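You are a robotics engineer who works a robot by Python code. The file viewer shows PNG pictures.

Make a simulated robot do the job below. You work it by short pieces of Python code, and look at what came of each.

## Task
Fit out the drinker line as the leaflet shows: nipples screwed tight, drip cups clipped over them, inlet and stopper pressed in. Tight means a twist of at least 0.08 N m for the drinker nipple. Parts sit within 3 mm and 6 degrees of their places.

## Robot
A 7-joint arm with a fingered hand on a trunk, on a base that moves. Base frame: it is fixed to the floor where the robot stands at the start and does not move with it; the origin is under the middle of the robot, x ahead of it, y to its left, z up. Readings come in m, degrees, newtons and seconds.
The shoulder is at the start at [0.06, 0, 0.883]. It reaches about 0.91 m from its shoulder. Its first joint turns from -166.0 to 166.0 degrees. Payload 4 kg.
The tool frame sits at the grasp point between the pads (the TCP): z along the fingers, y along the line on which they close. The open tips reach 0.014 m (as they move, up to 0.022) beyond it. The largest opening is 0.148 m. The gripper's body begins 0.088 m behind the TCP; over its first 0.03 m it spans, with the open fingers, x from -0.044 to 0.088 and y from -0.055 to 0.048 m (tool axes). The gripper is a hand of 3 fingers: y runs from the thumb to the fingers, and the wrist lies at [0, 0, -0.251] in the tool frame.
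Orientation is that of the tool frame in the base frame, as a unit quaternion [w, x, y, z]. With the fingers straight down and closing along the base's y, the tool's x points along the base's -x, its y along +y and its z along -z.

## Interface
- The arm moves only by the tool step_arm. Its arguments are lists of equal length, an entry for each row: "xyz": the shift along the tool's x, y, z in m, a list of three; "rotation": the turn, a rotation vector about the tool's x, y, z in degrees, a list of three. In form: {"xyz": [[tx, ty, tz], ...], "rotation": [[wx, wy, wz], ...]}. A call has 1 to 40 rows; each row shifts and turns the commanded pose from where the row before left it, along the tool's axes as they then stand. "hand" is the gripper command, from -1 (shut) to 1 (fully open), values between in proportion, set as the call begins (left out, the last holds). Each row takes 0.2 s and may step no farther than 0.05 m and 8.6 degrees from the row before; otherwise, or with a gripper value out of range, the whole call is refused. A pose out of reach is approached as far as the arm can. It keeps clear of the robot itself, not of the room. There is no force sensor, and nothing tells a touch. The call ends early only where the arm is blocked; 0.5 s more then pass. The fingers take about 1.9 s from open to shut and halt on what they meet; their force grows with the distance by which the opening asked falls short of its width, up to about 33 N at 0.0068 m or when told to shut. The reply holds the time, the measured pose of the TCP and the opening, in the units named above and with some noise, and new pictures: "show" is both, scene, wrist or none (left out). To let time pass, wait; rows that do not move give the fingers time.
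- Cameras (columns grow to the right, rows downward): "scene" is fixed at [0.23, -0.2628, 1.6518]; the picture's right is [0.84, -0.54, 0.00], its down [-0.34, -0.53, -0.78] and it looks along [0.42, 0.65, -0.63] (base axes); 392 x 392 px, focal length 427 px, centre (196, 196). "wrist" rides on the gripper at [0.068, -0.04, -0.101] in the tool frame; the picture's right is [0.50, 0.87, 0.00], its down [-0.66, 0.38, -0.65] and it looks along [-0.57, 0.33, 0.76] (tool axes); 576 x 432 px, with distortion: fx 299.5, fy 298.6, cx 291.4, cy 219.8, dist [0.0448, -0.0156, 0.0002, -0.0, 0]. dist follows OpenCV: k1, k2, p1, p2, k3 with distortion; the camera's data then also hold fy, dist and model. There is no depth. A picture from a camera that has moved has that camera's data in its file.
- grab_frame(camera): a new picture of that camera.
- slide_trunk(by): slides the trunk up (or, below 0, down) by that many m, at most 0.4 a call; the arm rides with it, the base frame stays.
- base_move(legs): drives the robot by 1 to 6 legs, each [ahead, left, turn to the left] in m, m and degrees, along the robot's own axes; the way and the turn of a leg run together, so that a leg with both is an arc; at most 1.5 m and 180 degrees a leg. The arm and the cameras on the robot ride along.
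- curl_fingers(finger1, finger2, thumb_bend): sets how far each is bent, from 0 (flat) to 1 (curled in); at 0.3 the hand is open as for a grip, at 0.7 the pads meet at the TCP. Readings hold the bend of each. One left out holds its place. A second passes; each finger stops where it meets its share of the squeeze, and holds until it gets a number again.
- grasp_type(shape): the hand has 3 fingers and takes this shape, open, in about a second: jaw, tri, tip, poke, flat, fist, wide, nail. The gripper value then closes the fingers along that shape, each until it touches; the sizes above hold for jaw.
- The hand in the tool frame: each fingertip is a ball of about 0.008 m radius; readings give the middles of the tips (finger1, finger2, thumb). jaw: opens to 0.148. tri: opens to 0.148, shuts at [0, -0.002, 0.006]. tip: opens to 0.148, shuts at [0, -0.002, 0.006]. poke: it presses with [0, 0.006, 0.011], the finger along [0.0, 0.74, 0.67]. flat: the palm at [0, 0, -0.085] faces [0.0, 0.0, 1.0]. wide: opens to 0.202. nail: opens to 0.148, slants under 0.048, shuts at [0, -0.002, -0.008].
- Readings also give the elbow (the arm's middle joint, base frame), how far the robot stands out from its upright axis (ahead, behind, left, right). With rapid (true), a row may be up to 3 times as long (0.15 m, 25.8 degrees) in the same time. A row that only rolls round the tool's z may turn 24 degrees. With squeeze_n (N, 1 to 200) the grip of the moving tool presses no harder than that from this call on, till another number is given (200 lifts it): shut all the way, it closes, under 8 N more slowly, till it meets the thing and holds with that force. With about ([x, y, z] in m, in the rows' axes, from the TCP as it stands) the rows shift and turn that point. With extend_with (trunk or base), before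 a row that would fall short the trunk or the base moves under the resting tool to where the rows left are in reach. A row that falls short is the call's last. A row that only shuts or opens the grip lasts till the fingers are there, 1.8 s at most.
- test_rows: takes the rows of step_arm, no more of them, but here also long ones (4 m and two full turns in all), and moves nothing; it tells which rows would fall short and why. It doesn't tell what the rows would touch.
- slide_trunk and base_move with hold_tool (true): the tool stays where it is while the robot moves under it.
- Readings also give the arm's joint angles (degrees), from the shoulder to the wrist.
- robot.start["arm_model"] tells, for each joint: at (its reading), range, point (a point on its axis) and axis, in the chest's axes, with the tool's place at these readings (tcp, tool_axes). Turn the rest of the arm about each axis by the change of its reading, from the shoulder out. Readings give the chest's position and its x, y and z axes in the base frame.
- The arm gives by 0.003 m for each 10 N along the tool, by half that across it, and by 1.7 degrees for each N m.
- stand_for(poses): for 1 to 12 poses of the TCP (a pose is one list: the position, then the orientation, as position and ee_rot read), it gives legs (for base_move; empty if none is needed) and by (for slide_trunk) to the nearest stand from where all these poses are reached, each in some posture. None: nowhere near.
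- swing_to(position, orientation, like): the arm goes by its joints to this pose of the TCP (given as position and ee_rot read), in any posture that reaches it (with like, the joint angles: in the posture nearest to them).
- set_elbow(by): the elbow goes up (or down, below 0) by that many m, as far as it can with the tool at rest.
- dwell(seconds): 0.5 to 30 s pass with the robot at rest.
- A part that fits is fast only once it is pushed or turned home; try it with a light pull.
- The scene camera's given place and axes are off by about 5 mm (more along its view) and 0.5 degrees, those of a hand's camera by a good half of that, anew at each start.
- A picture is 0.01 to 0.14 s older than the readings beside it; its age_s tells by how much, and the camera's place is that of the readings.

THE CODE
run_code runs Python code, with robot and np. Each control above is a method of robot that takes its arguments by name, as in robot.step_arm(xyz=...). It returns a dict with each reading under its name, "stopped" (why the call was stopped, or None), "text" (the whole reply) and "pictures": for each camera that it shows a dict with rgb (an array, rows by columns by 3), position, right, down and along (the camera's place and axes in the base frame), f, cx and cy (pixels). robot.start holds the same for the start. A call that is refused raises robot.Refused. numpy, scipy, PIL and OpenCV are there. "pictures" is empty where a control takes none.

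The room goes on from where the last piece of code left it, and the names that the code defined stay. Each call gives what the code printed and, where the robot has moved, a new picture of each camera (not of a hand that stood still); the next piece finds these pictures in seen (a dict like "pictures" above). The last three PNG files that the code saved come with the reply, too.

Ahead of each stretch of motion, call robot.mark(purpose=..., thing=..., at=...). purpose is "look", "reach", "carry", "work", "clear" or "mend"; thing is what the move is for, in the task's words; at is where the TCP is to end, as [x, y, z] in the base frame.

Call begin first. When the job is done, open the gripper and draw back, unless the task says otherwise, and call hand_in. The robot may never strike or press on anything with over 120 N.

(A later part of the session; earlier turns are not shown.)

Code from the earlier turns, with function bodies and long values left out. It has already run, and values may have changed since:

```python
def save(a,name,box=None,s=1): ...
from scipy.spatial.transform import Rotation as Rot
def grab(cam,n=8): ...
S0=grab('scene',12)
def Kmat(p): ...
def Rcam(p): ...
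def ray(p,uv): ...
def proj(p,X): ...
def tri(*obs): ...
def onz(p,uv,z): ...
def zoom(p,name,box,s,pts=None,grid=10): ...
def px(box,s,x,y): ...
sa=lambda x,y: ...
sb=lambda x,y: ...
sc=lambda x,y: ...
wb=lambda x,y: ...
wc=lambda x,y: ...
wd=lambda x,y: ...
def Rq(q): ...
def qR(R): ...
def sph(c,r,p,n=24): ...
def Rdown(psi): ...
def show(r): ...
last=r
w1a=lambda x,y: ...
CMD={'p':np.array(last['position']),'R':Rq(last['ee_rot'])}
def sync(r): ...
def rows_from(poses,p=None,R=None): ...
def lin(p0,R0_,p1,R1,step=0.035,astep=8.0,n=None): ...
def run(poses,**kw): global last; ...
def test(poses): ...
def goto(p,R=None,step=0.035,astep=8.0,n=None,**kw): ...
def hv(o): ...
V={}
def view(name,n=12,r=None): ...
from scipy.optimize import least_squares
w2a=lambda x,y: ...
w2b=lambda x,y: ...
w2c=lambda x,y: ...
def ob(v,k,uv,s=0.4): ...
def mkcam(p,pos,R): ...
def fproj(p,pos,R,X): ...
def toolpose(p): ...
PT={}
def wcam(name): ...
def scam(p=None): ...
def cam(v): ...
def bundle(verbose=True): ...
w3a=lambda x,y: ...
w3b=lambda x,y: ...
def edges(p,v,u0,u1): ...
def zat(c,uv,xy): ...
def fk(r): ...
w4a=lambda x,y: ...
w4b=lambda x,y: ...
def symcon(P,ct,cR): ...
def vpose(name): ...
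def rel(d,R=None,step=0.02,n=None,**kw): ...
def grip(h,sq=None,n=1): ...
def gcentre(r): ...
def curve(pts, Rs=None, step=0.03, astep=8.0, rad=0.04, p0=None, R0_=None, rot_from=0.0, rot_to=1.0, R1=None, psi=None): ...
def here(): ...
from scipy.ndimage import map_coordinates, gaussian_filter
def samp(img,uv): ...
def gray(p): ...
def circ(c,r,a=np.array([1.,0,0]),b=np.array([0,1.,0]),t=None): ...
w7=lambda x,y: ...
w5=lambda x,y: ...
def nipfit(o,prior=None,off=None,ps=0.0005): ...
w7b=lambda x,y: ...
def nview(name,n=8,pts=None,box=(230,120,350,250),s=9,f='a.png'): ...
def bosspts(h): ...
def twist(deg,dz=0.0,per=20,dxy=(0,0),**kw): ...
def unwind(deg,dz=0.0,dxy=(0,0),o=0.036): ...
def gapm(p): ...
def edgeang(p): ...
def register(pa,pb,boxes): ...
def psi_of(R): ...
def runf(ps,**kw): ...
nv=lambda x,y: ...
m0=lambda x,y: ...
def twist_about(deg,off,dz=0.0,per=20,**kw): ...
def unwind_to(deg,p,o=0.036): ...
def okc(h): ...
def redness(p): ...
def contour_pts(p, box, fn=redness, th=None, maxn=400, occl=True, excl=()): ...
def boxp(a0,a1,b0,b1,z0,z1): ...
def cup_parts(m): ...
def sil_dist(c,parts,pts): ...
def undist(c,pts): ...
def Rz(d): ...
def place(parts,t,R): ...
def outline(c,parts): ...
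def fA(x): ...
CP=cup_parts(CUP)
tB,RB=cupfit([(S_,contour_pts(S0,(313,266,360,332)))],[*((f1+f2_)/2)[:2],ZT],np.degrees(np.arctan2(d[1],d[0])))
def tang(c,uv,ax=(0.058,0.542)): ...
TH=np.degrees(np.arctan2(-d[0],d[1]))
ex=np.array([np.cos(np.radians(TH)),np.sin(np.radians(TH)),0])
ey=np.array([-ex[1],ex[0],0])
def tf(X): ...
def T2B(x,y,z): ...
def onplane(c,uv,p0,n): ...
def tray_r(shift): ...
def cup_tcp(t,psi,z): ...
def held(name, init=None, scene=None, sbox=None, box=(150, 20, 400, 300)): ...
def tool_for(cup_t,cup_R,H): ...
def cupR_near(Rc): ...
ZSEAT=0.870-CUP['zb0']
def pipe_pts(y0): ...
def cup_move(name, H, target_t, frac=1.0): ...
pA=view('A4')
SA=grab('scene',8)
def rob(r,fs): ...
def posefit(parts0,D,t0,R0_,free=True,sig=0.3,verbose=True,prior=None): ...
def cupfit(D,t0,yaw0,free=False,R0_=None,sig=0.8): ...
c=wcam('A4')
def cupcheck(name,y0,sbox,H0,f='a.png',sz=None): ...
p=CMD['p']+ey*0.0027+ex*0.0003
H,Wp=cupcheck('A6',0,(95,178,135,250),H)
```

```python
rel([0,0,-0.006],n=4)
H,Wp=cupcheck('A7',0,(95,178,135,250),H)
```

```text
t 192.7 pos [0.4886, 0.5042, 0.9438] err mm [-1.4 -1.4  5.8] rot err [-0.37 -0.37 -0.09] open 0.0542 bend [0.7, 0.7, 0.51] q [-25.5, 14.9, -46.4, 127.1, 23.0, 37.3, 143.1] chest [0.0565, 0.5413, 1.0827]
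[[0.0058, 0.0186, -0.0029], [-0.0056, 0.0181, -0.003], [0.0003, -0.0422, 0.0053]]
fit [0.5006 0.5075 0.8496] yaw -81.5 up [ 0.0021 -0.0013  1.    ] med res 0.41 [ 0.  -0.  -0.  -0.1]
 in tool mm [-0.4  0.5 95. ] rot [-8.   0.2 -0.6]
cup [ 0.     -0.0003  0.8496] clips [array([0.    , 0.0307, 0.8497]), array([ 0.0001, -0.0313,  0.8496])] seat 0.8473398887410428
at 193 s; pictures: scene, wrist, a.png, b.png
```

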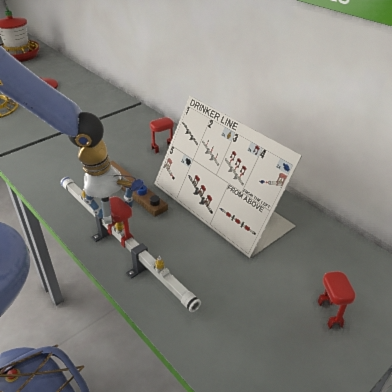

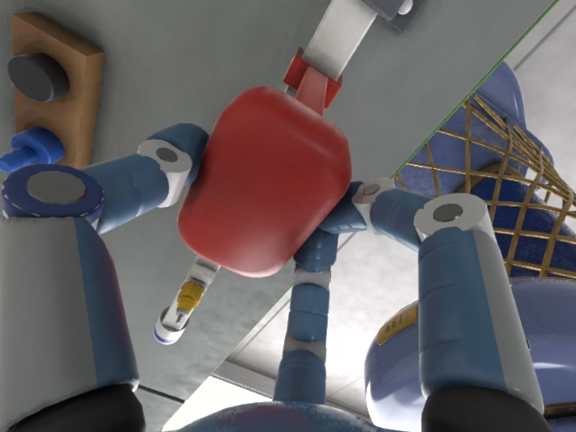

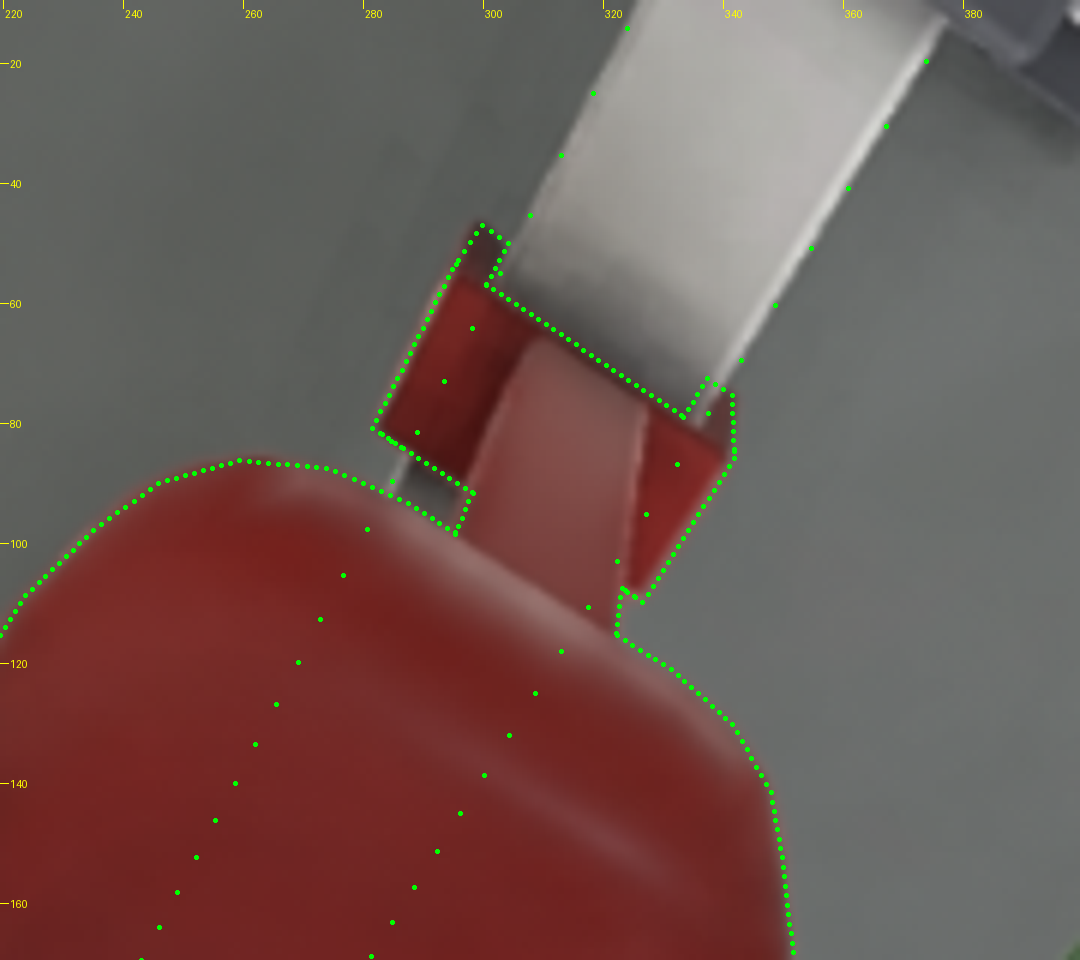

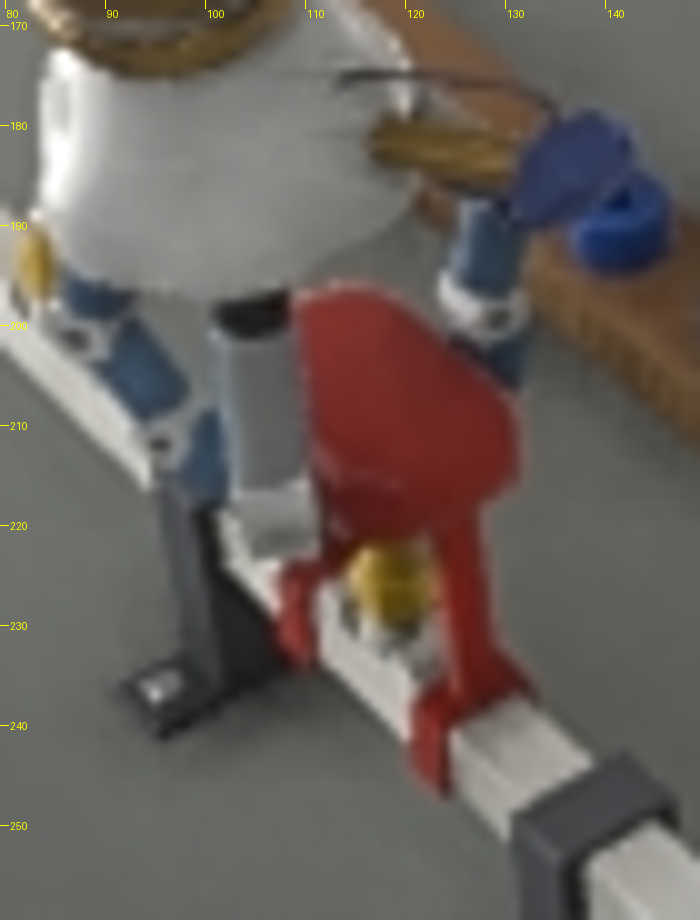

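```python
rel([0,0,-0.004],n=3)
H,Wp=cupcheck('A8',0,(95,178,135,250),H,f='c.png')
rel([0,0,0.0155],n=5)
H,Wp=cupcheck('A9',0,(95,178,135,250),H)
```

```text
t 193.5 pos [0.4884, 0.5042, 0.9414] err mm [-1.6 -1.4  7.4] rot err [-0.08 -0.91 -0.24] open 0.0546 bend [0.7, 0.71, 0.51] q [-24.9, 14.8, -46.1, 127.5, 23.9, 36.7, 142.1] chest [0.056, 0.5414, 1.0826]
[[0.0073, 0.0183, -0.0047], [-0.006, 0.0183, -0.0033], [0.0003, -0.0422, 0.0053]]
fit [0.5004 0.5068 0.8491] yaw -81.6 up [ 0.0021 -0.0025  1.    ] med res 0.37 [ 0. -0. -0. -0.]
 in tool mm [-0.1  1.1 94.1] rot [-8.5  0.5 -0.7]
cup [-0.0002 -0.0009  0.8491] clips [array([-0.0002,  0.0301,  0.8492]), array([-0.0002, -0.0319,  0.849 ])] seat 0.8473398887410428
t 195.0 pos [0.4877, 0.5063, 0.949] err mm [-2.3  0.7 -0.5] rot err [-0.14 -0.1  -0.15] open 0.0531 bend [0.7, 0.7, 0.51] q [-26.2, 14.0, -47.0, 126.7, 21.7, 38.6, 144.3] chest [0.0571, 0.5413, 1.0816]
[[0.0064, 0.0176, -0.0017], [-0.0061, 0.0191, -0.002], [0.0003, -0.0422, 0.0053]]
fit [0.5005 0.5088 0.8536] yaw -81.4 up [-0.0074  0.0034  1.    ] med res 0.41 [ 0.  -0.  -0.1 -0.1]
 in tool mm [ 0.6 -0.5 96.2] rot [-7.2  0.9 -0.9]
cup [0.0002 0.0011 0.8536] clips [array([0.0001, 0.0321, 0.8534]), array([ 0.0003, -0.0299,  0.8537])] seat 0.8473398887410428
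at 195 s; pictures: scene, wrist, c.png, a.png, b.png
```

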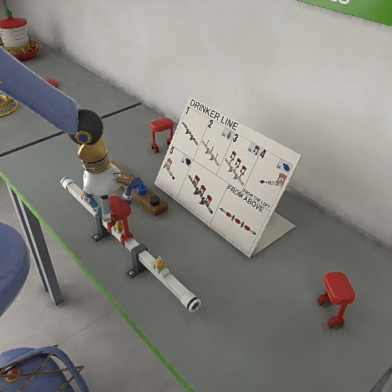

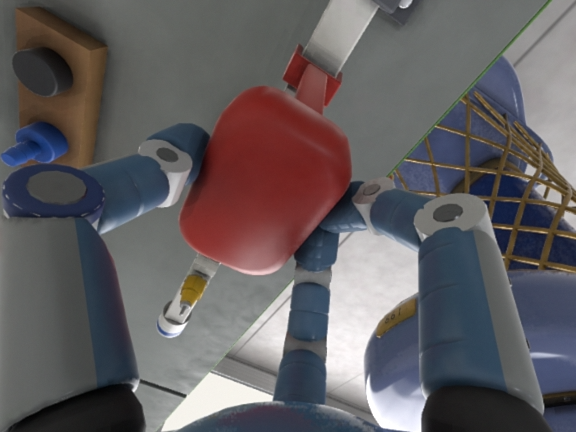

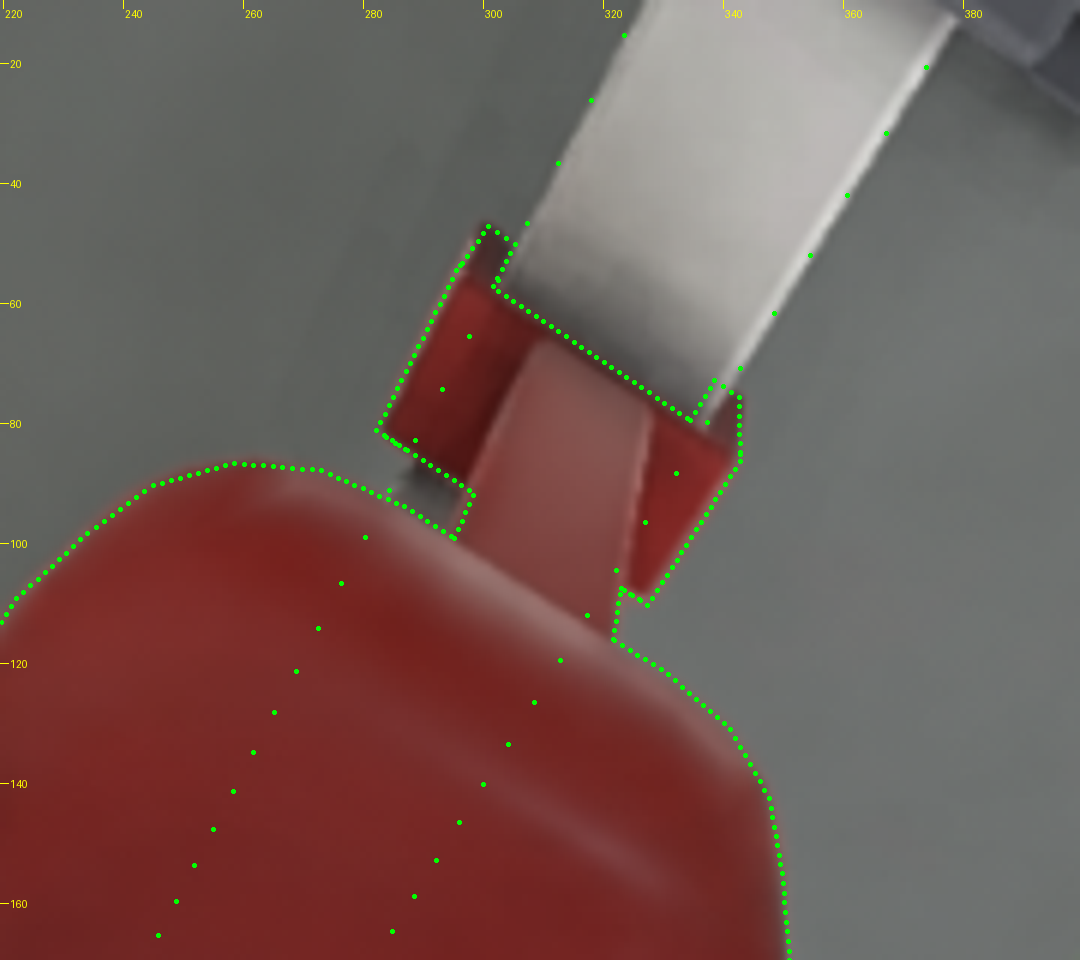

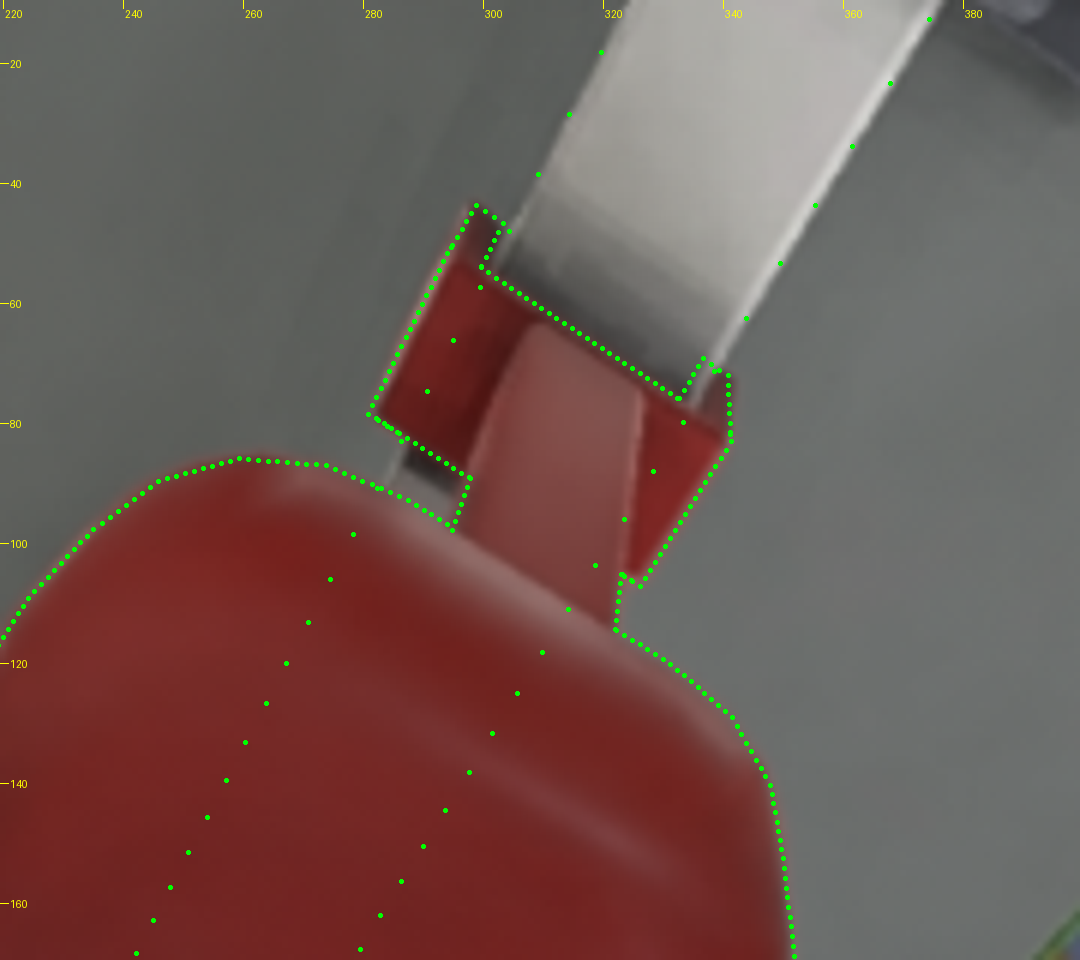

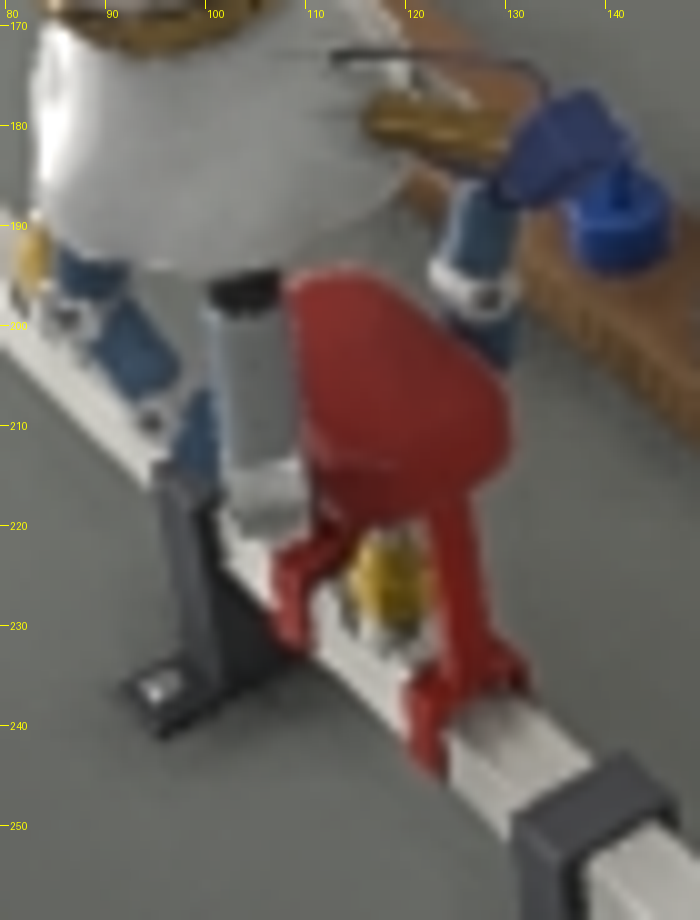

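```python
robot.mark(purpose='mend',thing='drip cup',at=(CMD['p']+[0,0,-0.006]).tolist())
def stepz(dz,name,H0):
    ps=[(CMD['p']+[0,0,dz],CMD['R'])]; xyz,rot=rows_from(ps); global last
    last=robot.step_arm(xyz=xyz,rotation=rot); CMD['p']=ps[0][0]
    p=view(name,4); t,R=toolpose(p); c=wcam(name)
    tt,RR=posefit(CP,[(c,contour_pts(p,(150,20,400,300),maxn=300))],t+R@H0[0],R@H0[1],verbose=False)
    print(name,'cmd %.4f tcp %.4f fk %.4f give %.1f cup'%(CMD['p'][2],t[2],fk(last)[0][2],(t[2]-CMD['p'][2])*1e3),tf(tt),'in hand z %.1f'%((R.T@(tt-t))[2]*1e3),'up',RR[:,2])
for i in range(7): stepz(-0.0016,'Ap%d'%i,H)
```

```text
Ap0 cmd 0.9479 tcp 0.9474 fk 0.9463 give -0.5 cup [-0.0004 -0.0005  0.8519] in hand z 96.4 up [-0.0098  0.0194  0.9998]
Ap1 cmd 0.9463 tcp 0.9463 fk 0.9454 give 0.1 cup [-0.0005 -0.0001  0.851 ] in hand z 96.3 up [-0.0082  0.0139  0.9999]
Ap2 cmd 0.9447 tcp 0.9453 fk 0.9446 give 0.6 cup [-0.0008 -0.001   0.8502] in hand z 96.0 up [-0.0112  0.0143  0.9998]
Ap3 cmd 0.9431 tcp 0.9445 fk 0.9439 give 1.4 cup [-0.0017 -0.0008  0.85  ] in hand z 95.4 up [-0.0022  0.0133  0.9999]
Ap4 cmd 0.9415 tcp 0.9435 fk 0.9439 give 2.0 cup [-0.0006 -0.0011  0.8491] in hand z 95.3 up [-0.0052 -0.001   1.    ]
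Ap5 cmd 0.9399 tcp 0.9428 fk 0.9440 give 2.9 cup [-0.0007 -0.0006  0.8485] in hand z 95.1 up [-0.0001 -0.0024  1.    ]
Ap6 cmd 0.9383 tcp 0.9429 fk 0.9436 give 4.6 cup [-0.0008 -0.0004  0.849 ] in hand z 94.8 up [-0.0013 -0.0028  1.    ]
at 198 s; pictures: scene, wrist
```

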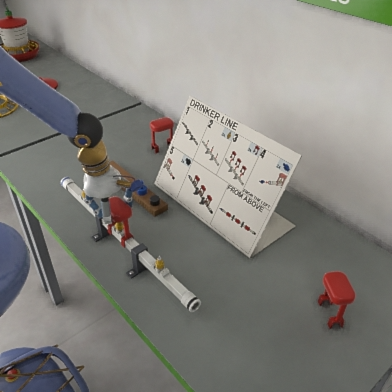

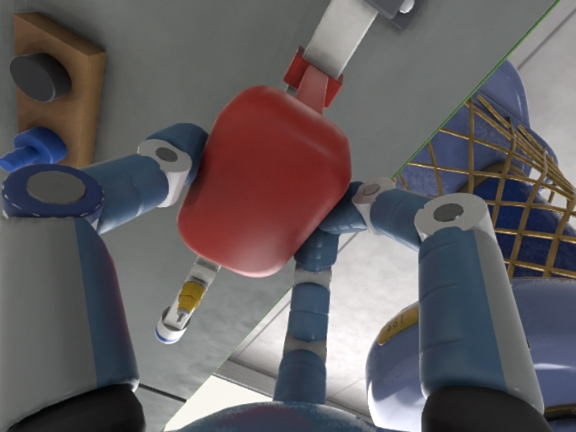

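```python
def scene_shift(Sa,Sb,box):
    A=redness(Sa)[box[1]:box[3],box[0]:box[2]]; Bf=redness(Sb)
    yy,xx=np.mgrid[box[1]:box[3],box[0]:box[2]]
    s=least_squares(lambda x:(map_coordinates(Bf,[yy+x[1],xx+x[0]],order=3)*x[2]-A).ravel(),[0.01,0.01,1.],diff_step=1e-2,x_scale=1); return s.x[:2]
Sa=grab('scene',16)
robot.mark(purpose='work',thing='drip cup',at=(CMD['p']+[0,0,0.006]).tolist())
rel([0,0,0.9462-CMD['p'][2]],n=3)
Sb=grab('scene',16); p=view('Aq',6); t,R=toolpose(p)
tt,RR=posefit(CP,[(wcam('Aq'),contour_pts(p,(150,20,400,300),maxn=300))],t+R@H[0],R@H[1],verbose=False)
print('give',(t[2]-CMD['p'][2])*1e3,tf(tt),'in hand',(R.T@(tt-t))[2]*1e3,RR[:,2])
print('near clip px',scene_shift(Sa,Sb,(118,229,136,250)),'far clip',scene_shift(Sa,Sb,(104,224,113,237)),'px per mm up',(proj(scam(),T2B(0,-0.031,0.861))-proj(scam(),T2B(0,-0.031,0.860))))
```

```text
t 199.0 pos [0.4877, 0.5049, 0.944] err mm [-2.3 -0.7 -2.2] rot err [-0.04 -0.17 -0.31] open 0.0534 bend [0.7, 0.7, 0.51] q [-25.7, 14.4, -46.7, 127.1, 22.5, 37.9, 143.6] chest [0.0564, 0.5401, 1.0828]
give -1.3632938399540384 [-0.     -0.0006  0.8496] in hand 96.0640149610292 [-0.0034 -0.0021  1.    ]
near clip px [0.0066 0.0045] far clip [ 0.0043 -0.0551] px per mm up [[-0.0379 -0.2748]]
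at 199 s; pictures: scene, wrist
```

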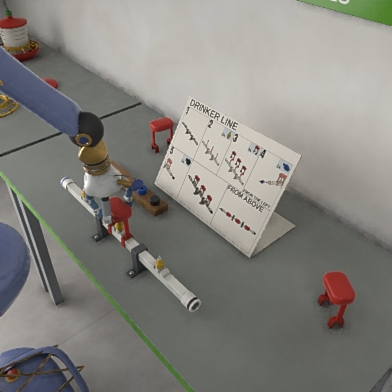

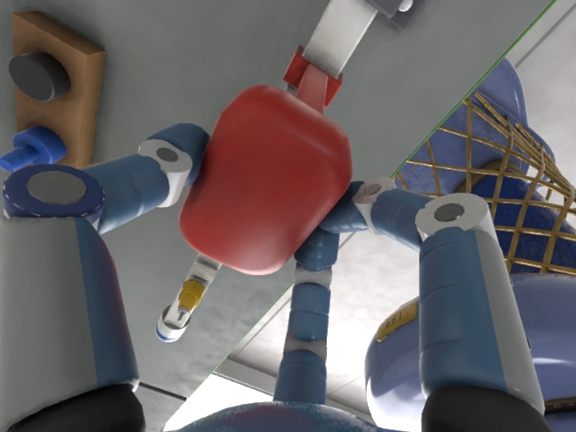

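```python
rel([0,0,0.0013],n=1)
Sb=grab('scene',16); p=view('Aq2',6); t,R=toolpose(p)
tt,RR=posefit(CP,[(wcam('Aq2'),contour_pts(p,(150,20,400,300),maxn=300))],t+R@H[0],R@H[1],verbose=False)
print('give',(t[2]-CMD['p'][2])*1e3,fk(last)[0][2],tf(tt),'in hand',(R.T@(tt-t))[2]*1e3,RR[:,2])
print('near clip px',scene_shift(Sa,Sb,(118,229,136,250)),'far clip',scene_shift(Sa,Sb,(104,224,113,237)),'tray',scene_shift(Sa,Sb,(124,205,135,222)))
```

```text
t 199.3 pos [0.4877, 0.5049, 0.9442] err mm [-2.3 -0.7 -3.3] rot err [ 0.02 -0.09 -0.14] open 0.0534 bend [0.7, 0.7, 0.51] q [-25.7, 14.5, -46.7, 127.0, 22.5, 38.0, 143.7] chest [0.0565, 0.5401, 1.083]
give -2.8414441263950874 0.9457558303867812 [-0.0002 -0.0001  0.8492] in hand 96.32208425078892 [-0.0038 -0.0031  1.    ]
near clip px [-0.0042 -0.0138] far clip [ 0.0036 -0.0437] tray [ 0.0109 -0.0305]
at 199 s; pictures: scene, wrist
```

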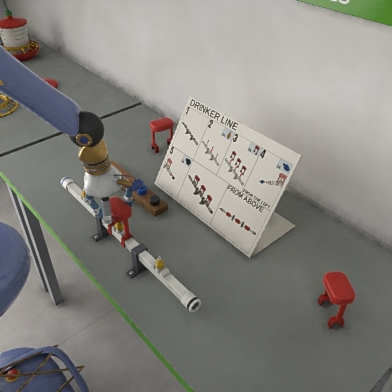

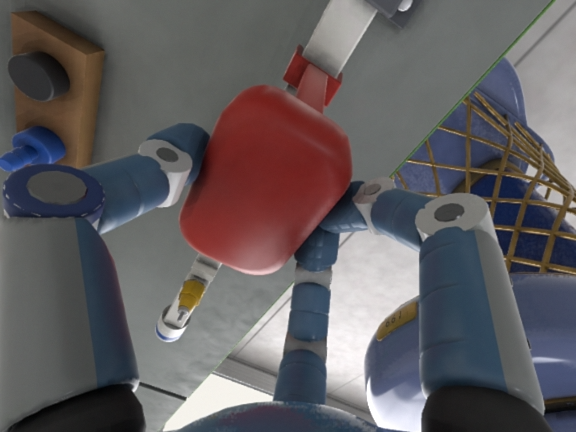

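```python
robot.mark(purpose='clear',thing='drip cup',at=(CMD['p']+[0,0,0.05]).tolist())
p=CMD['p']+[0,0,-0.0038]
run([(p,CMD['R'])]*3,hand=-1,squeeze_n=3); print(last['fingertips'])
Sb=grab('scene',12); print('near clip px',scene_shift(Sa,Sb,(118,229,136,250)),'tray',scene_shift(Sa,Sb,(124,205,135,222)))
```

```text
t 200.4 pos [0.4877, 0.5054, 0.944] err mm [-2.3 -0.2  0.3] rot err [-0.11 -0.26 -0.48] open 0.0602 bend [0.59, 0.59, 0.52] q [-25.8, 14.4, -46.6, 127.1, 22.6, 37.7, 143.7] chest [0.0562, 0.5402, 1.0832]
[[0.0216, 0.0215, 0.0031], [-0.0206, 0.0203, 0.0027], [0.0002, -0.0423, 0.0062]]
near clip px [ 0.0171 -0.0081] tray [ 0.0056 -0.042 ]
at 200 s; pictures: scene, wrist
```

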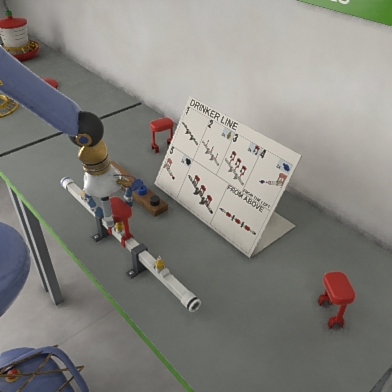

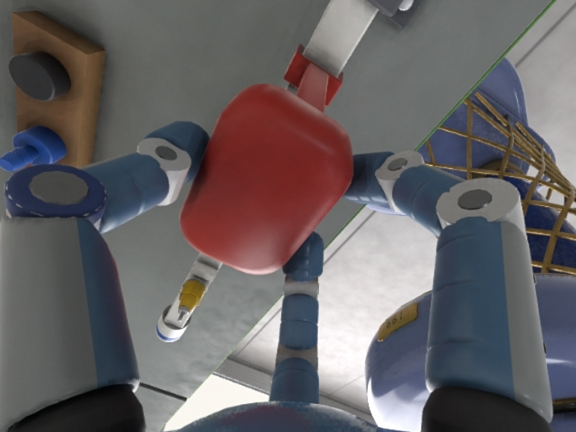

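```python
grip(hv(0.098))
last=robot.slide_trunk(by=0.066); show(last)
sync(last); view('A10',8); Sb=grab('scene',12)
print('near clip px',scene_shift(Sa,Sb,(118,229,136,250)))
zoom(Sb,'b.png',(80,168,150,260),10,outline(scam(),place(CP,T2B(0,0,0.848),Rz(TH+90))))
def base_to(xp,yp,turn=0.0):
    x,y,h=last['robot x, y, heading']; d=Rz(-h-turn/2)@(T2B(xp,yp,0)-[x,y,0]); return [float(d[0]),float(d[1]),turn]
print(base_to(-0.355,-0.215))
```

```text
t 202.0 pos [0.488, 0.5072, 0.9433] err mm [-2.   1.6 -0.4] rot err [-0.07 -0.01 -0.15] open 0.0972 bend [0.44, 0.44, 0.44] q [-25.7, 14.5, -46.4, 127.3, 22.7, 37.7, 143.4] chest [0.0561, 0.5405, 1.0832]
[[0.0494, 0.0284, 0.0067], [-0.0481, 0.0288, 0.0056], [-0.0005, -0.0574, 0.0058]]
{'stopped': None, 'clock': 203.4, 'position': [0.4869, 0.5063, 1.0075], 'ee_rot': [-0.054, 0.752, -0.656, 0.038], 'opening': 0.0972, 'bend': [0.44, 0.44, 0.44], 'joint angles': [-26.9, 14.6, -47.7, 127.2, 23.0, 38.1, 143.2], 'elbow': [0.2221, 0.5867, 1.4636], 'robot x, y, heading': [0.0582, 0.5421, 7.8], 'stands out': [0.496, 0.302, 0.339, 0.288], 'trunk travel left (down, up)': [-0.583, 0.007]}
near clip px [0.0255 0.0331]
[0.08104485507599092, -0.3131820223421981, 0.0]
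at 203 s; pictures: scene, wrist, b.png
```

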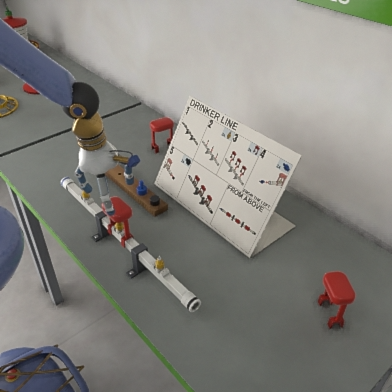

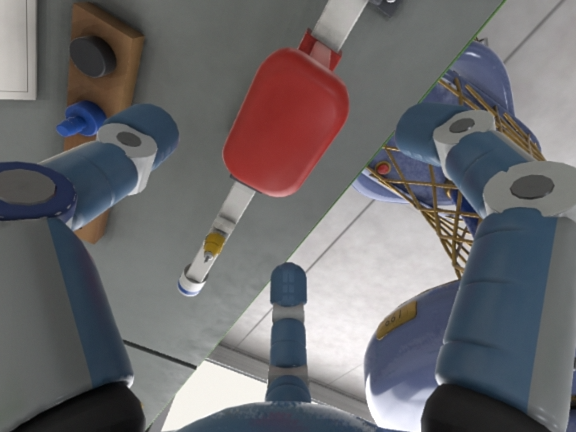

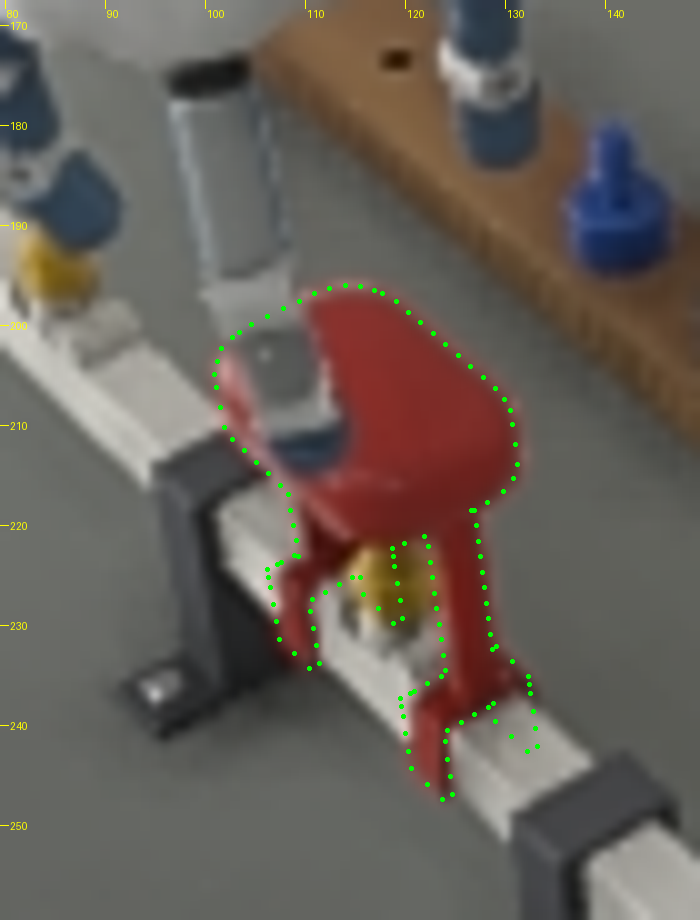

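```python
psiB=64.6-180; gB=cup_tcp(tB,psiB,0.945)
robot.mark(purpose='reach',thing='drip cup',at=cup_tcp(tB,psiB,0.901).tolist())
last=robot.base_move(legs=[base_to(-0.355,-0.215)]); show(last); sync(last)
print(tf([*last['robot x, y, heading'][:2],0]))
view('B_',8)
def curve2(pts,psi_d,R1,**kw):
    # roll by psi_d about the vertical and blend the remaining tilt on the way
    ps=curve(pts,psi=psi_d,**kw); dv=Rot.from_matrix(R1@ps[-1][1].T).as_rotvec(); n=len(ps)
    return [(q,Rot.from_rotvec(dv*min(1,(i+1)/(0.85*n))).as_matrix()@Q) for i,(q,Q) in enumerate(ps)]
dpsi=(psiB-psi_of(CMD['R']))%360; print(dpsi)
ps=curve2([[gB[0],gB[1],0.99],gB],dpsi,Rdown(psiB),rad=0.05,rot_to=0.92,astep=8.2)
test(ps); run(ps)
pB=view('B0'); c=wcam('B0')
tB2,RB2=cupfit([(c,contour_pts(pB,(150,5,400,300),maxn=500)),(scam(),contour_pts(S0,(313,266,360,332)))],tB,64.6,sig=0.5)
zoom(pB,'a.png',(120,0,460,300),4,outline(c,place(CP,tB2,RB2)),grid=20)
```

```text
{'stopped': None, 'clock': 205.7, 'position': [0.6095, 0.2087, 1.009], 'ee_rot': [-0.054, 0.75, -0.658, 0.038], 'opening': 0.0972, 'bend': [0.44, 0.44, 0.44], 'joint angles': [-27.0, 14.5, -47.8, 127.1, 22.9, 38.2, 143.3], 'elbow': [0.3449, 0.2945, 1.4665], 'robot x, y, heading': [0.1803, 0.2494, 7.5], 'stands out': [0.496, 0.34, 0.339, 0.326], 'trunk travel left (down, up)': [-0.581, 0.009]}
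[-0.3547 -0.2084  0.    ]
147.07007322231243
every row is in reach
fingertips at the last pose, as now bent (base frame): [[0.875, 0.091, 0.939], [0.833, 0.002, 0.939], [0.778, 0.083, 0.939]]
t 210.3 pos [0.8275, 0.06, 0.9466] err mm [-1.1  1.5  1.6] rot err [ 0.32 -0.07 -0.08] open 0.0972 bend [0.44, 0.44, 0.44] q [20.9, 59.5, -11.4, 53.7, 10.9, 67.8, 2.1] chest [0.1795, 0.2463, 1.1458]
fit [0.8209 0.0613 0.7995] yaw 65.0 up [ 0. -0.  1.] med res 0.28 [ 0.1 -0.4 -0.   0.1]
at 210 s; pictures: scene, wrist, a.png
```

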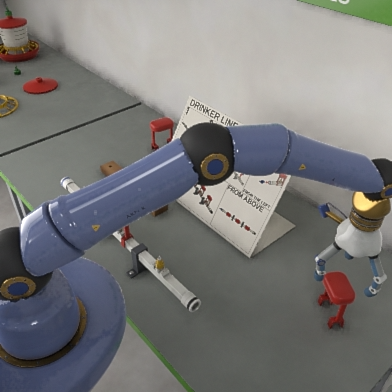

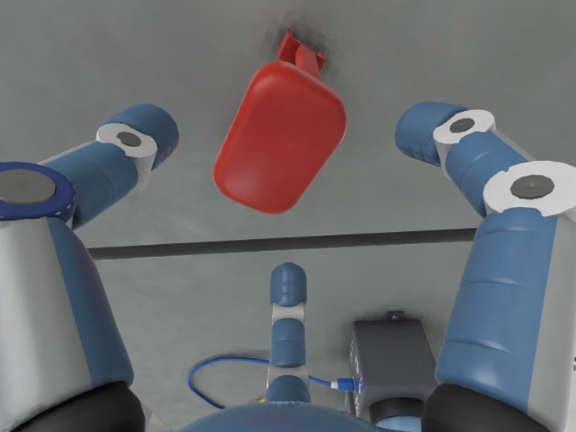

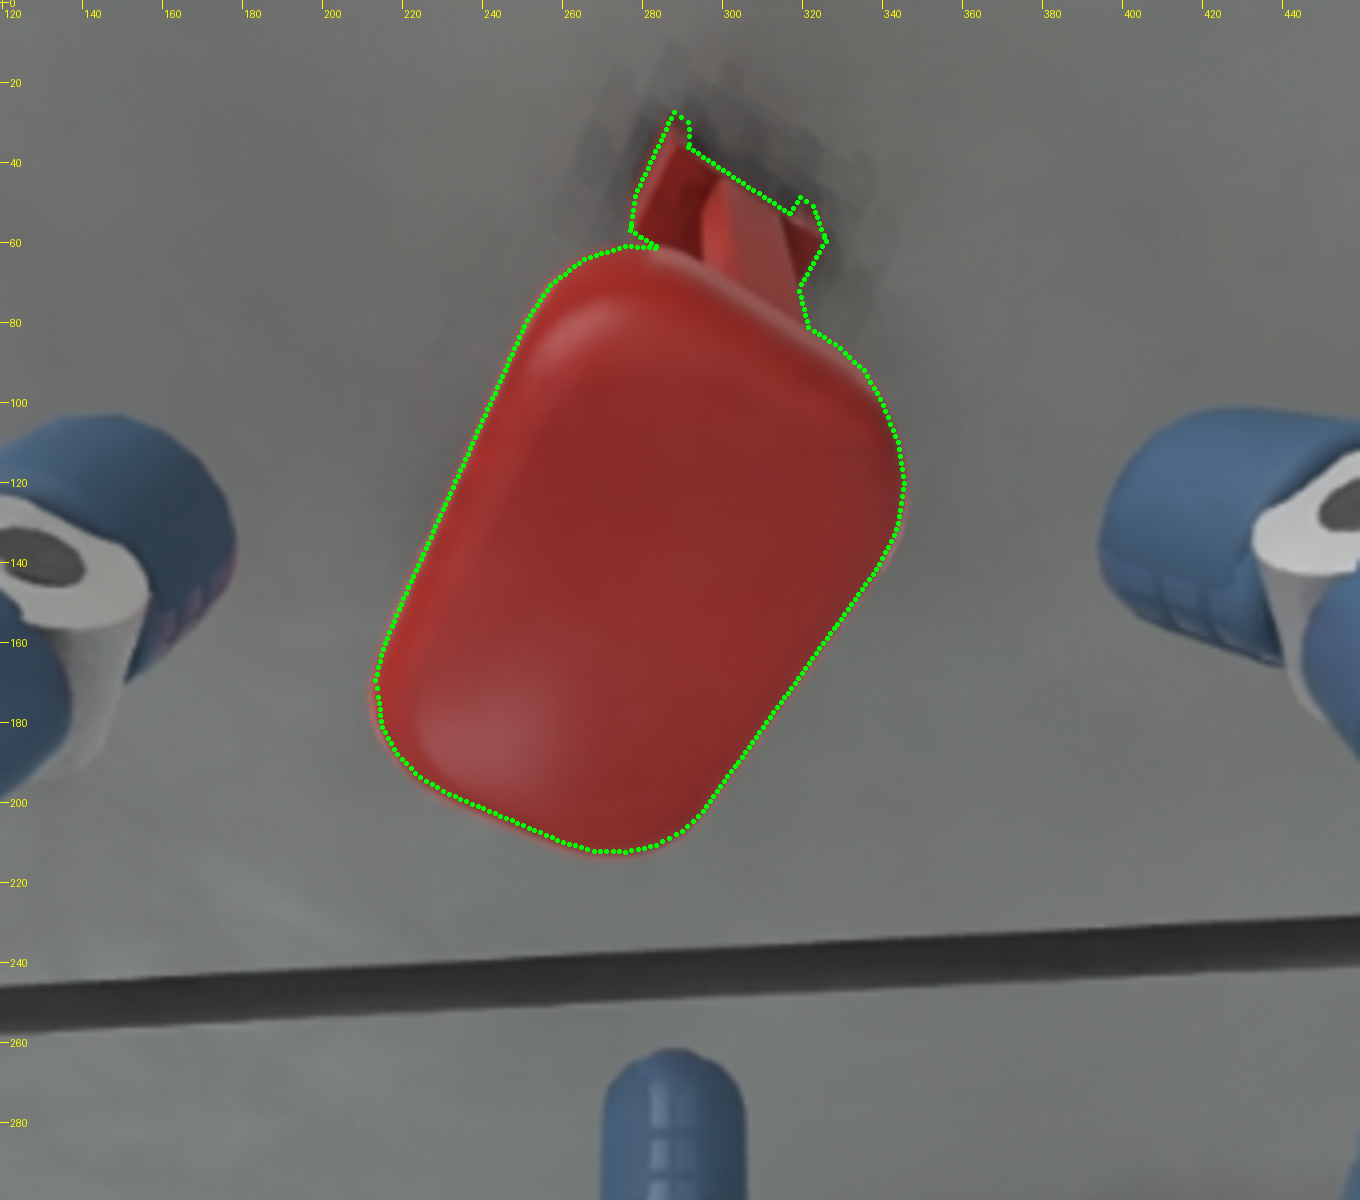

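```python
HA=(np.array([0.0,-0.0003,0.0962]),Rot.from_rotvec([-7.4,0.3,0],degrees=True).as_matrix()@np.diag([1.,-1,-1]))
psiB=65.0-180
t,R=vpose('B0'); g=cup_tcp(tB2,psiB,0.9008)
goto(g-0.5*(t-CMD['p'])*[1,1,0],Rdown(psiB),step=0.012)
view('B1',6); t,R=toolpose(V['B1']); print(t-g)
assert np.linalg.norm(t-g)<0.003
grip(-1,30)
view('B2',8); H,Wp=held('B2')
RcT=cupR_near(Wp[1]); pt_,Rt_=tool_for(np.array([PT['hR'][0],PT['hR'][1],0.888]),RcT,HA); print(pt_,psi_of(Rt_),Rt_[:,2])
robot.mark(purpose='carry',thing='drip cup',at=[pt_[0],pt_[1],0.944])
here(); p=CMD['p']
ps=curve([[p[0]-0.003,p[1]+0.002,1.0],pt_+ex*0.06+[0,0,0.04],pt_+[0,0,0.03],pt_],rad=[0.06,0.03,0.015],rot_from=0.15,rot_to=0.85,R1=Rt_,step=0.028)
test(ps); print(np.round([tf(q+Q@HA[0]) for q,Q in ps],3))
```

```text
t 211.4 pos [0.8277, 0.0574, 0.9006] err mm [-0.7  0.1 -0.2] rot err [ 0.03 -0.25 -0.07] open 0.0972 bend [0.44, 0.44, 0.44] q [21.3, 63.0, -10.9, 54.9, 11.1, 62.6, 1.2] chest [0.1797, 0.2462, 1.1458]
[-0.0001 -0.0009  0.0002]
t 213.1 pos [0.8286, 0.0571, 0.9015] err mm [ 0.2 -0.2  0.7] rot err [ 0.03 -0.25 -0.07] open 0.0705 bend [0.53, 0.52, 0.5] q [21.2, 62.9, -10.9, 55.0, 11.1, 62.6, 1.2] chest [0.1796, 0.2463, 1.1458]
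[[0.0338, 0.0205, 0.0058], [-0.0368, 0.0214, 0.0058], [0.0005, -0.0467, 0.0065]]
fit [0.8193 0.0626 0.8011] yaw 64.8 up [-0.0222  0.0177  0.9996] med res 0.33 [ 0. -0.]
 in tool mm [  1.  -11.  100.5] rot [-1.2 -0.5  0.1]
[0.538  0.3419 0.9834] -81.51866550965671 [-0.1266 -0.0241 -0.9917]
every row is in reach
fingertips at the last pose, as now bent (base frame): [[0.553, 0.379, 0.974], [0.564, 0.309, 0.974], [0.493, 0.336, 0.982]]
[[ 0.258 -0.494  0.818]
 [ 0.257 -0.493  0.84 ]
 [ 0.256 -0.491  0.867]
 [ 0.249 -0.48   0.891]
 [ 0.236 -0.46   0.904]
 [ 0.222 -0.436  0.908]
 [ 0.208 -0.412  0.91 ]
 [ 0.193 -0.389  0.911]
 [ 0.179 -0.365  0.913]
 [ 0.165 -0.341  0.915]
 [ 0.15  -0.318  0.917]
 [ 0.136 -0.294  0.918]
 [ 0.122 -0.271  0.92 ]
 [ 0.107 -0.247  0.922]
 [ 0.093 -0.224  0.924]
 [ 0.079 -0.2    0.926]
 [ 0.061 -0.179  0.926]
 [ 0.036 -0.17   0.924]
 [ 0.009 -0.17   0.919]
 [-0.    -0.17   0.901]
 [-0.    -0.17   0.888]]
at 213 s; pictures: scene, wrist
```

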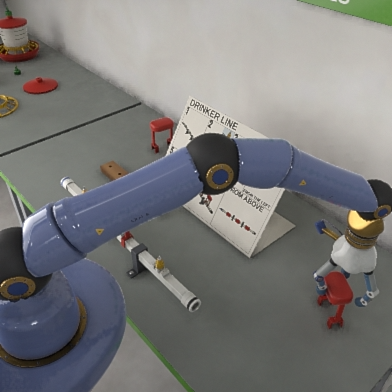

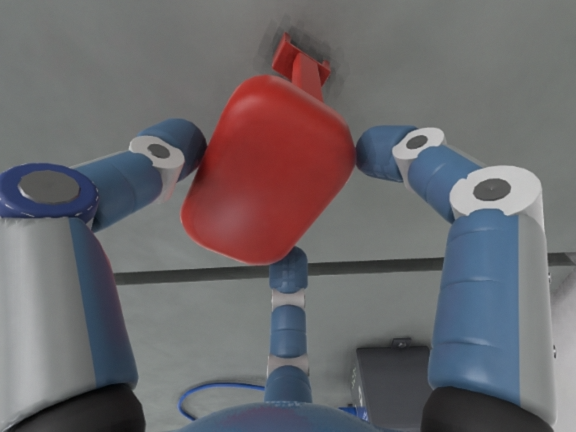

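```python
pt_,Rt_=tool_for(np.array([PT['hR'][0],PT['hR'][1],0.890]),RcT,H)
ps=curve([[p[0]-0.003,p[1]+0.002,1.005],pt_+ex*0.06+[0,0,0.04],pt_+[0,0,0.03],pt_],rad=[0.06,0.03,0.015],rot_from=0.15,rot_to=0.85,R1=Rt_,step=0.028)
run(ps)
yR=tf(PT['hR'])[1]
H,Wp=cupcheck('B3',yR,(135,205,185,295),H)
```

```text
t 218.0 pos [0.5394, 0.3426, 0.989] err mm [ 0.6  2.9 -1.2] rot err [ 0.   -0.2   0.17] open 0.057 bend [0.69, 0.67, 0.49] q [-7.9, 8.8, 0.4, 133.3, 0.9, 38.7, 6.3] chest [0.1794, 0.2464, 1.1458]
[[0.0091, 0.013, -0.0002], [-0.0131, 0.0133, 0.0005], [-0.0002, -0.0472, 0.0058]]
fit [0.5281 0.3433 0.8911] yaw 97.4 up [-0.0647 -0.0284  0.9975] med res 0.29 [-0.   0.  -0.1 -0.1]
 in tool mm [ 1.8 -9.5 98.7] rot [-4.8  0.6  1.3]
cup [0.0031 0.0033 0.8911] clips [array([ 0.0025, -0.0277,  0.8905]), array([0.0036, 0.0343, 0.8917])] seat 0.8473398887410428
at 218 s; pictures: scene, wrist, a.png, b.png
```

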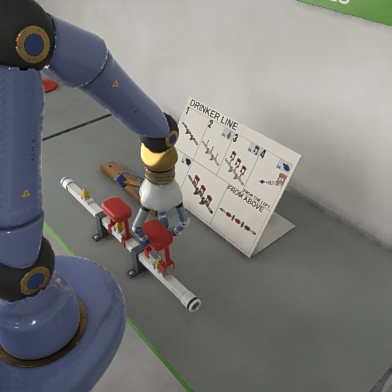

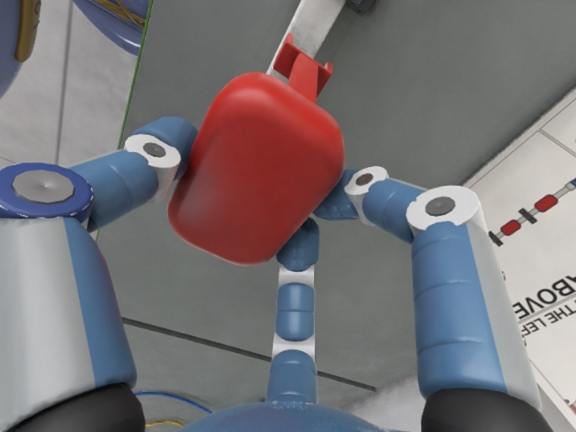

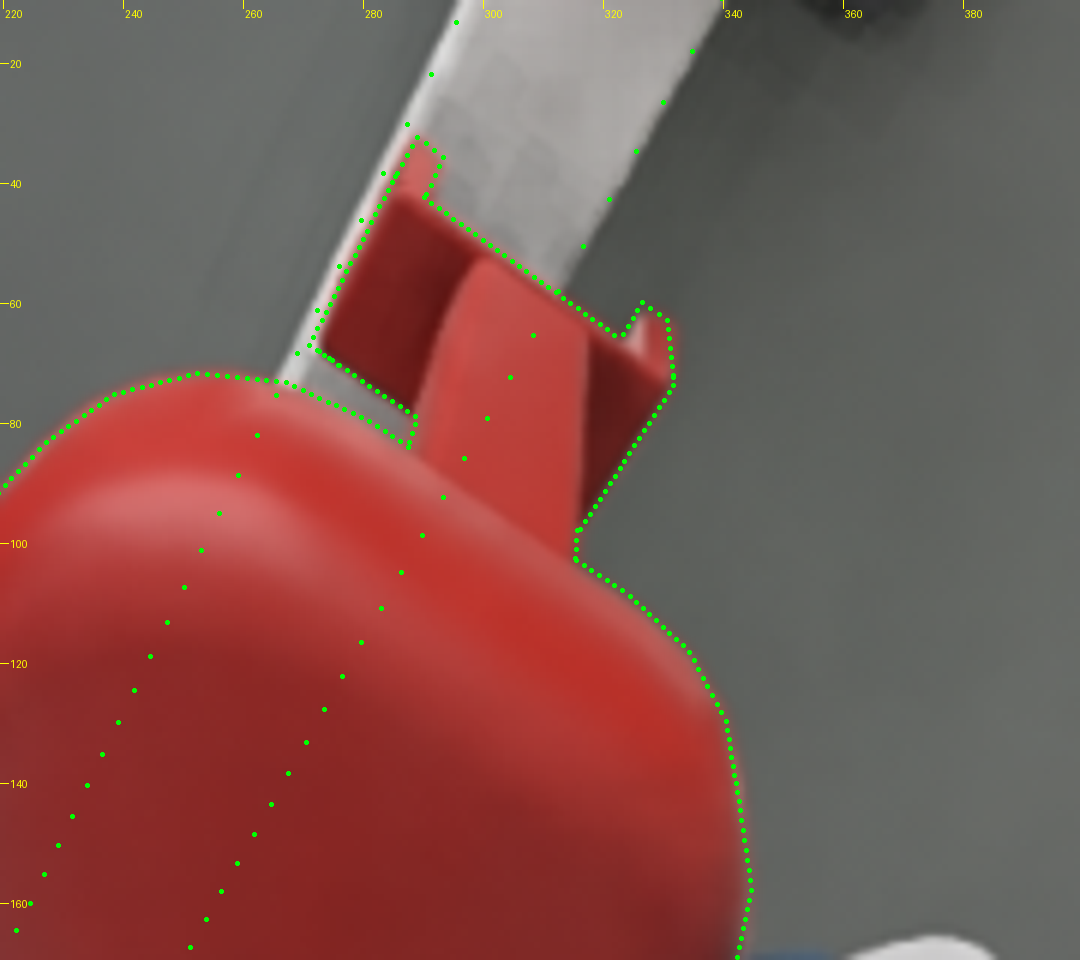

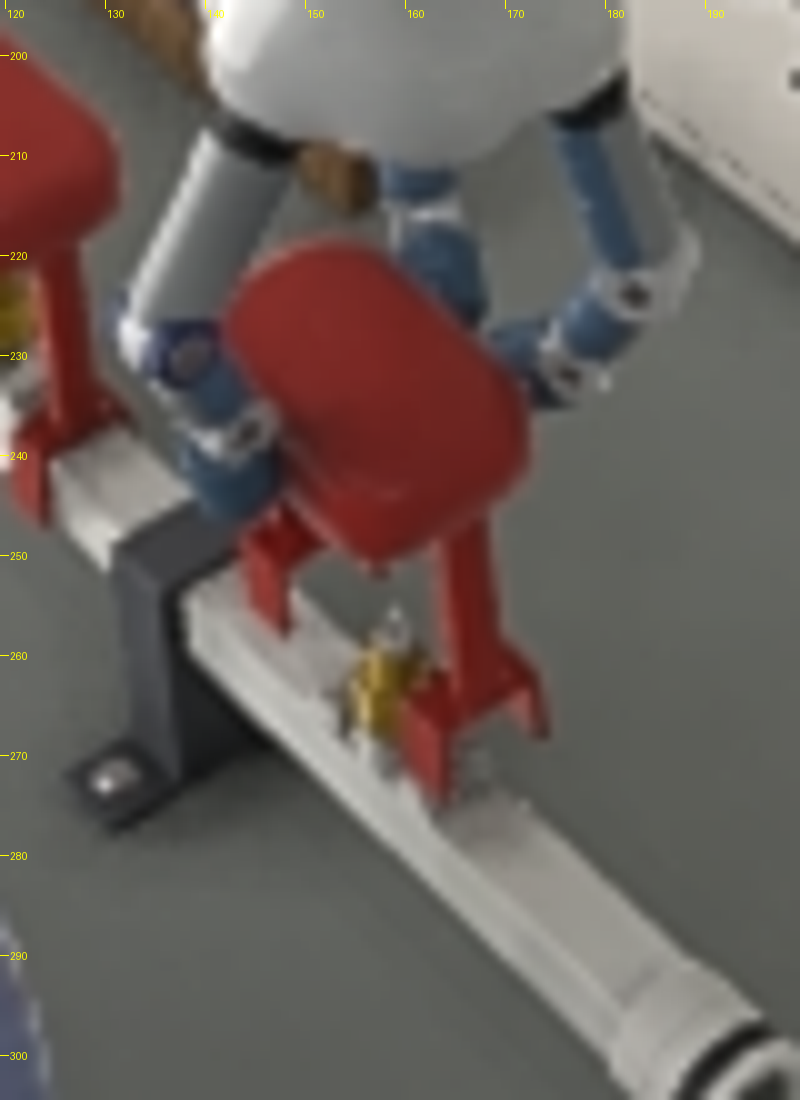

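```python
pn,Rn_=cup_move('B3',H,[PT['hR'][0],PT['hR'][1]+0.0008,0.878])
goto(pn,Rn_,n=4)
H,Wp=cupcheck('B4',yR,(135,205,185,295),H)
```

```text
t 219.2 pos [0.5423, 0.3413, 0.9753] err mm [-0.2  1.5 -0.9] rot err [-0.07 -0.12 -0.03] open 0.057 bend [0.69, 0.67, 0.49] q [-8.1, 13.8, 0.3, 129.9, -0.2, 41.3, 6.5] chest [0.1793, 0.2464, 1.1458]
[[0.0091, 0.013, -0.0002], [-0.0131, 0.0133, 0.0005], [-0.0002, -0.0472, 0.0058]]
fit [0.5244 0.3388 0.878 ] yaw 98.2 up [0.0027 0.0036 1.    ] med res 0.27 [ 0.   0.  -0.2 -0.1]
 in tool mm [ 1.7 -9.5 98.7] rot [-4.8  0.5  1.3]
cup [-0.0012 -0.0007  0.878 ] clips [array([-0.0013, -0.0317,  0.8781]), array([-0.0011,  0.0303,  0.8779])] seat 0.8473398887410428
at 219 s; pictures: scene, wrist, a.png, b.png
```

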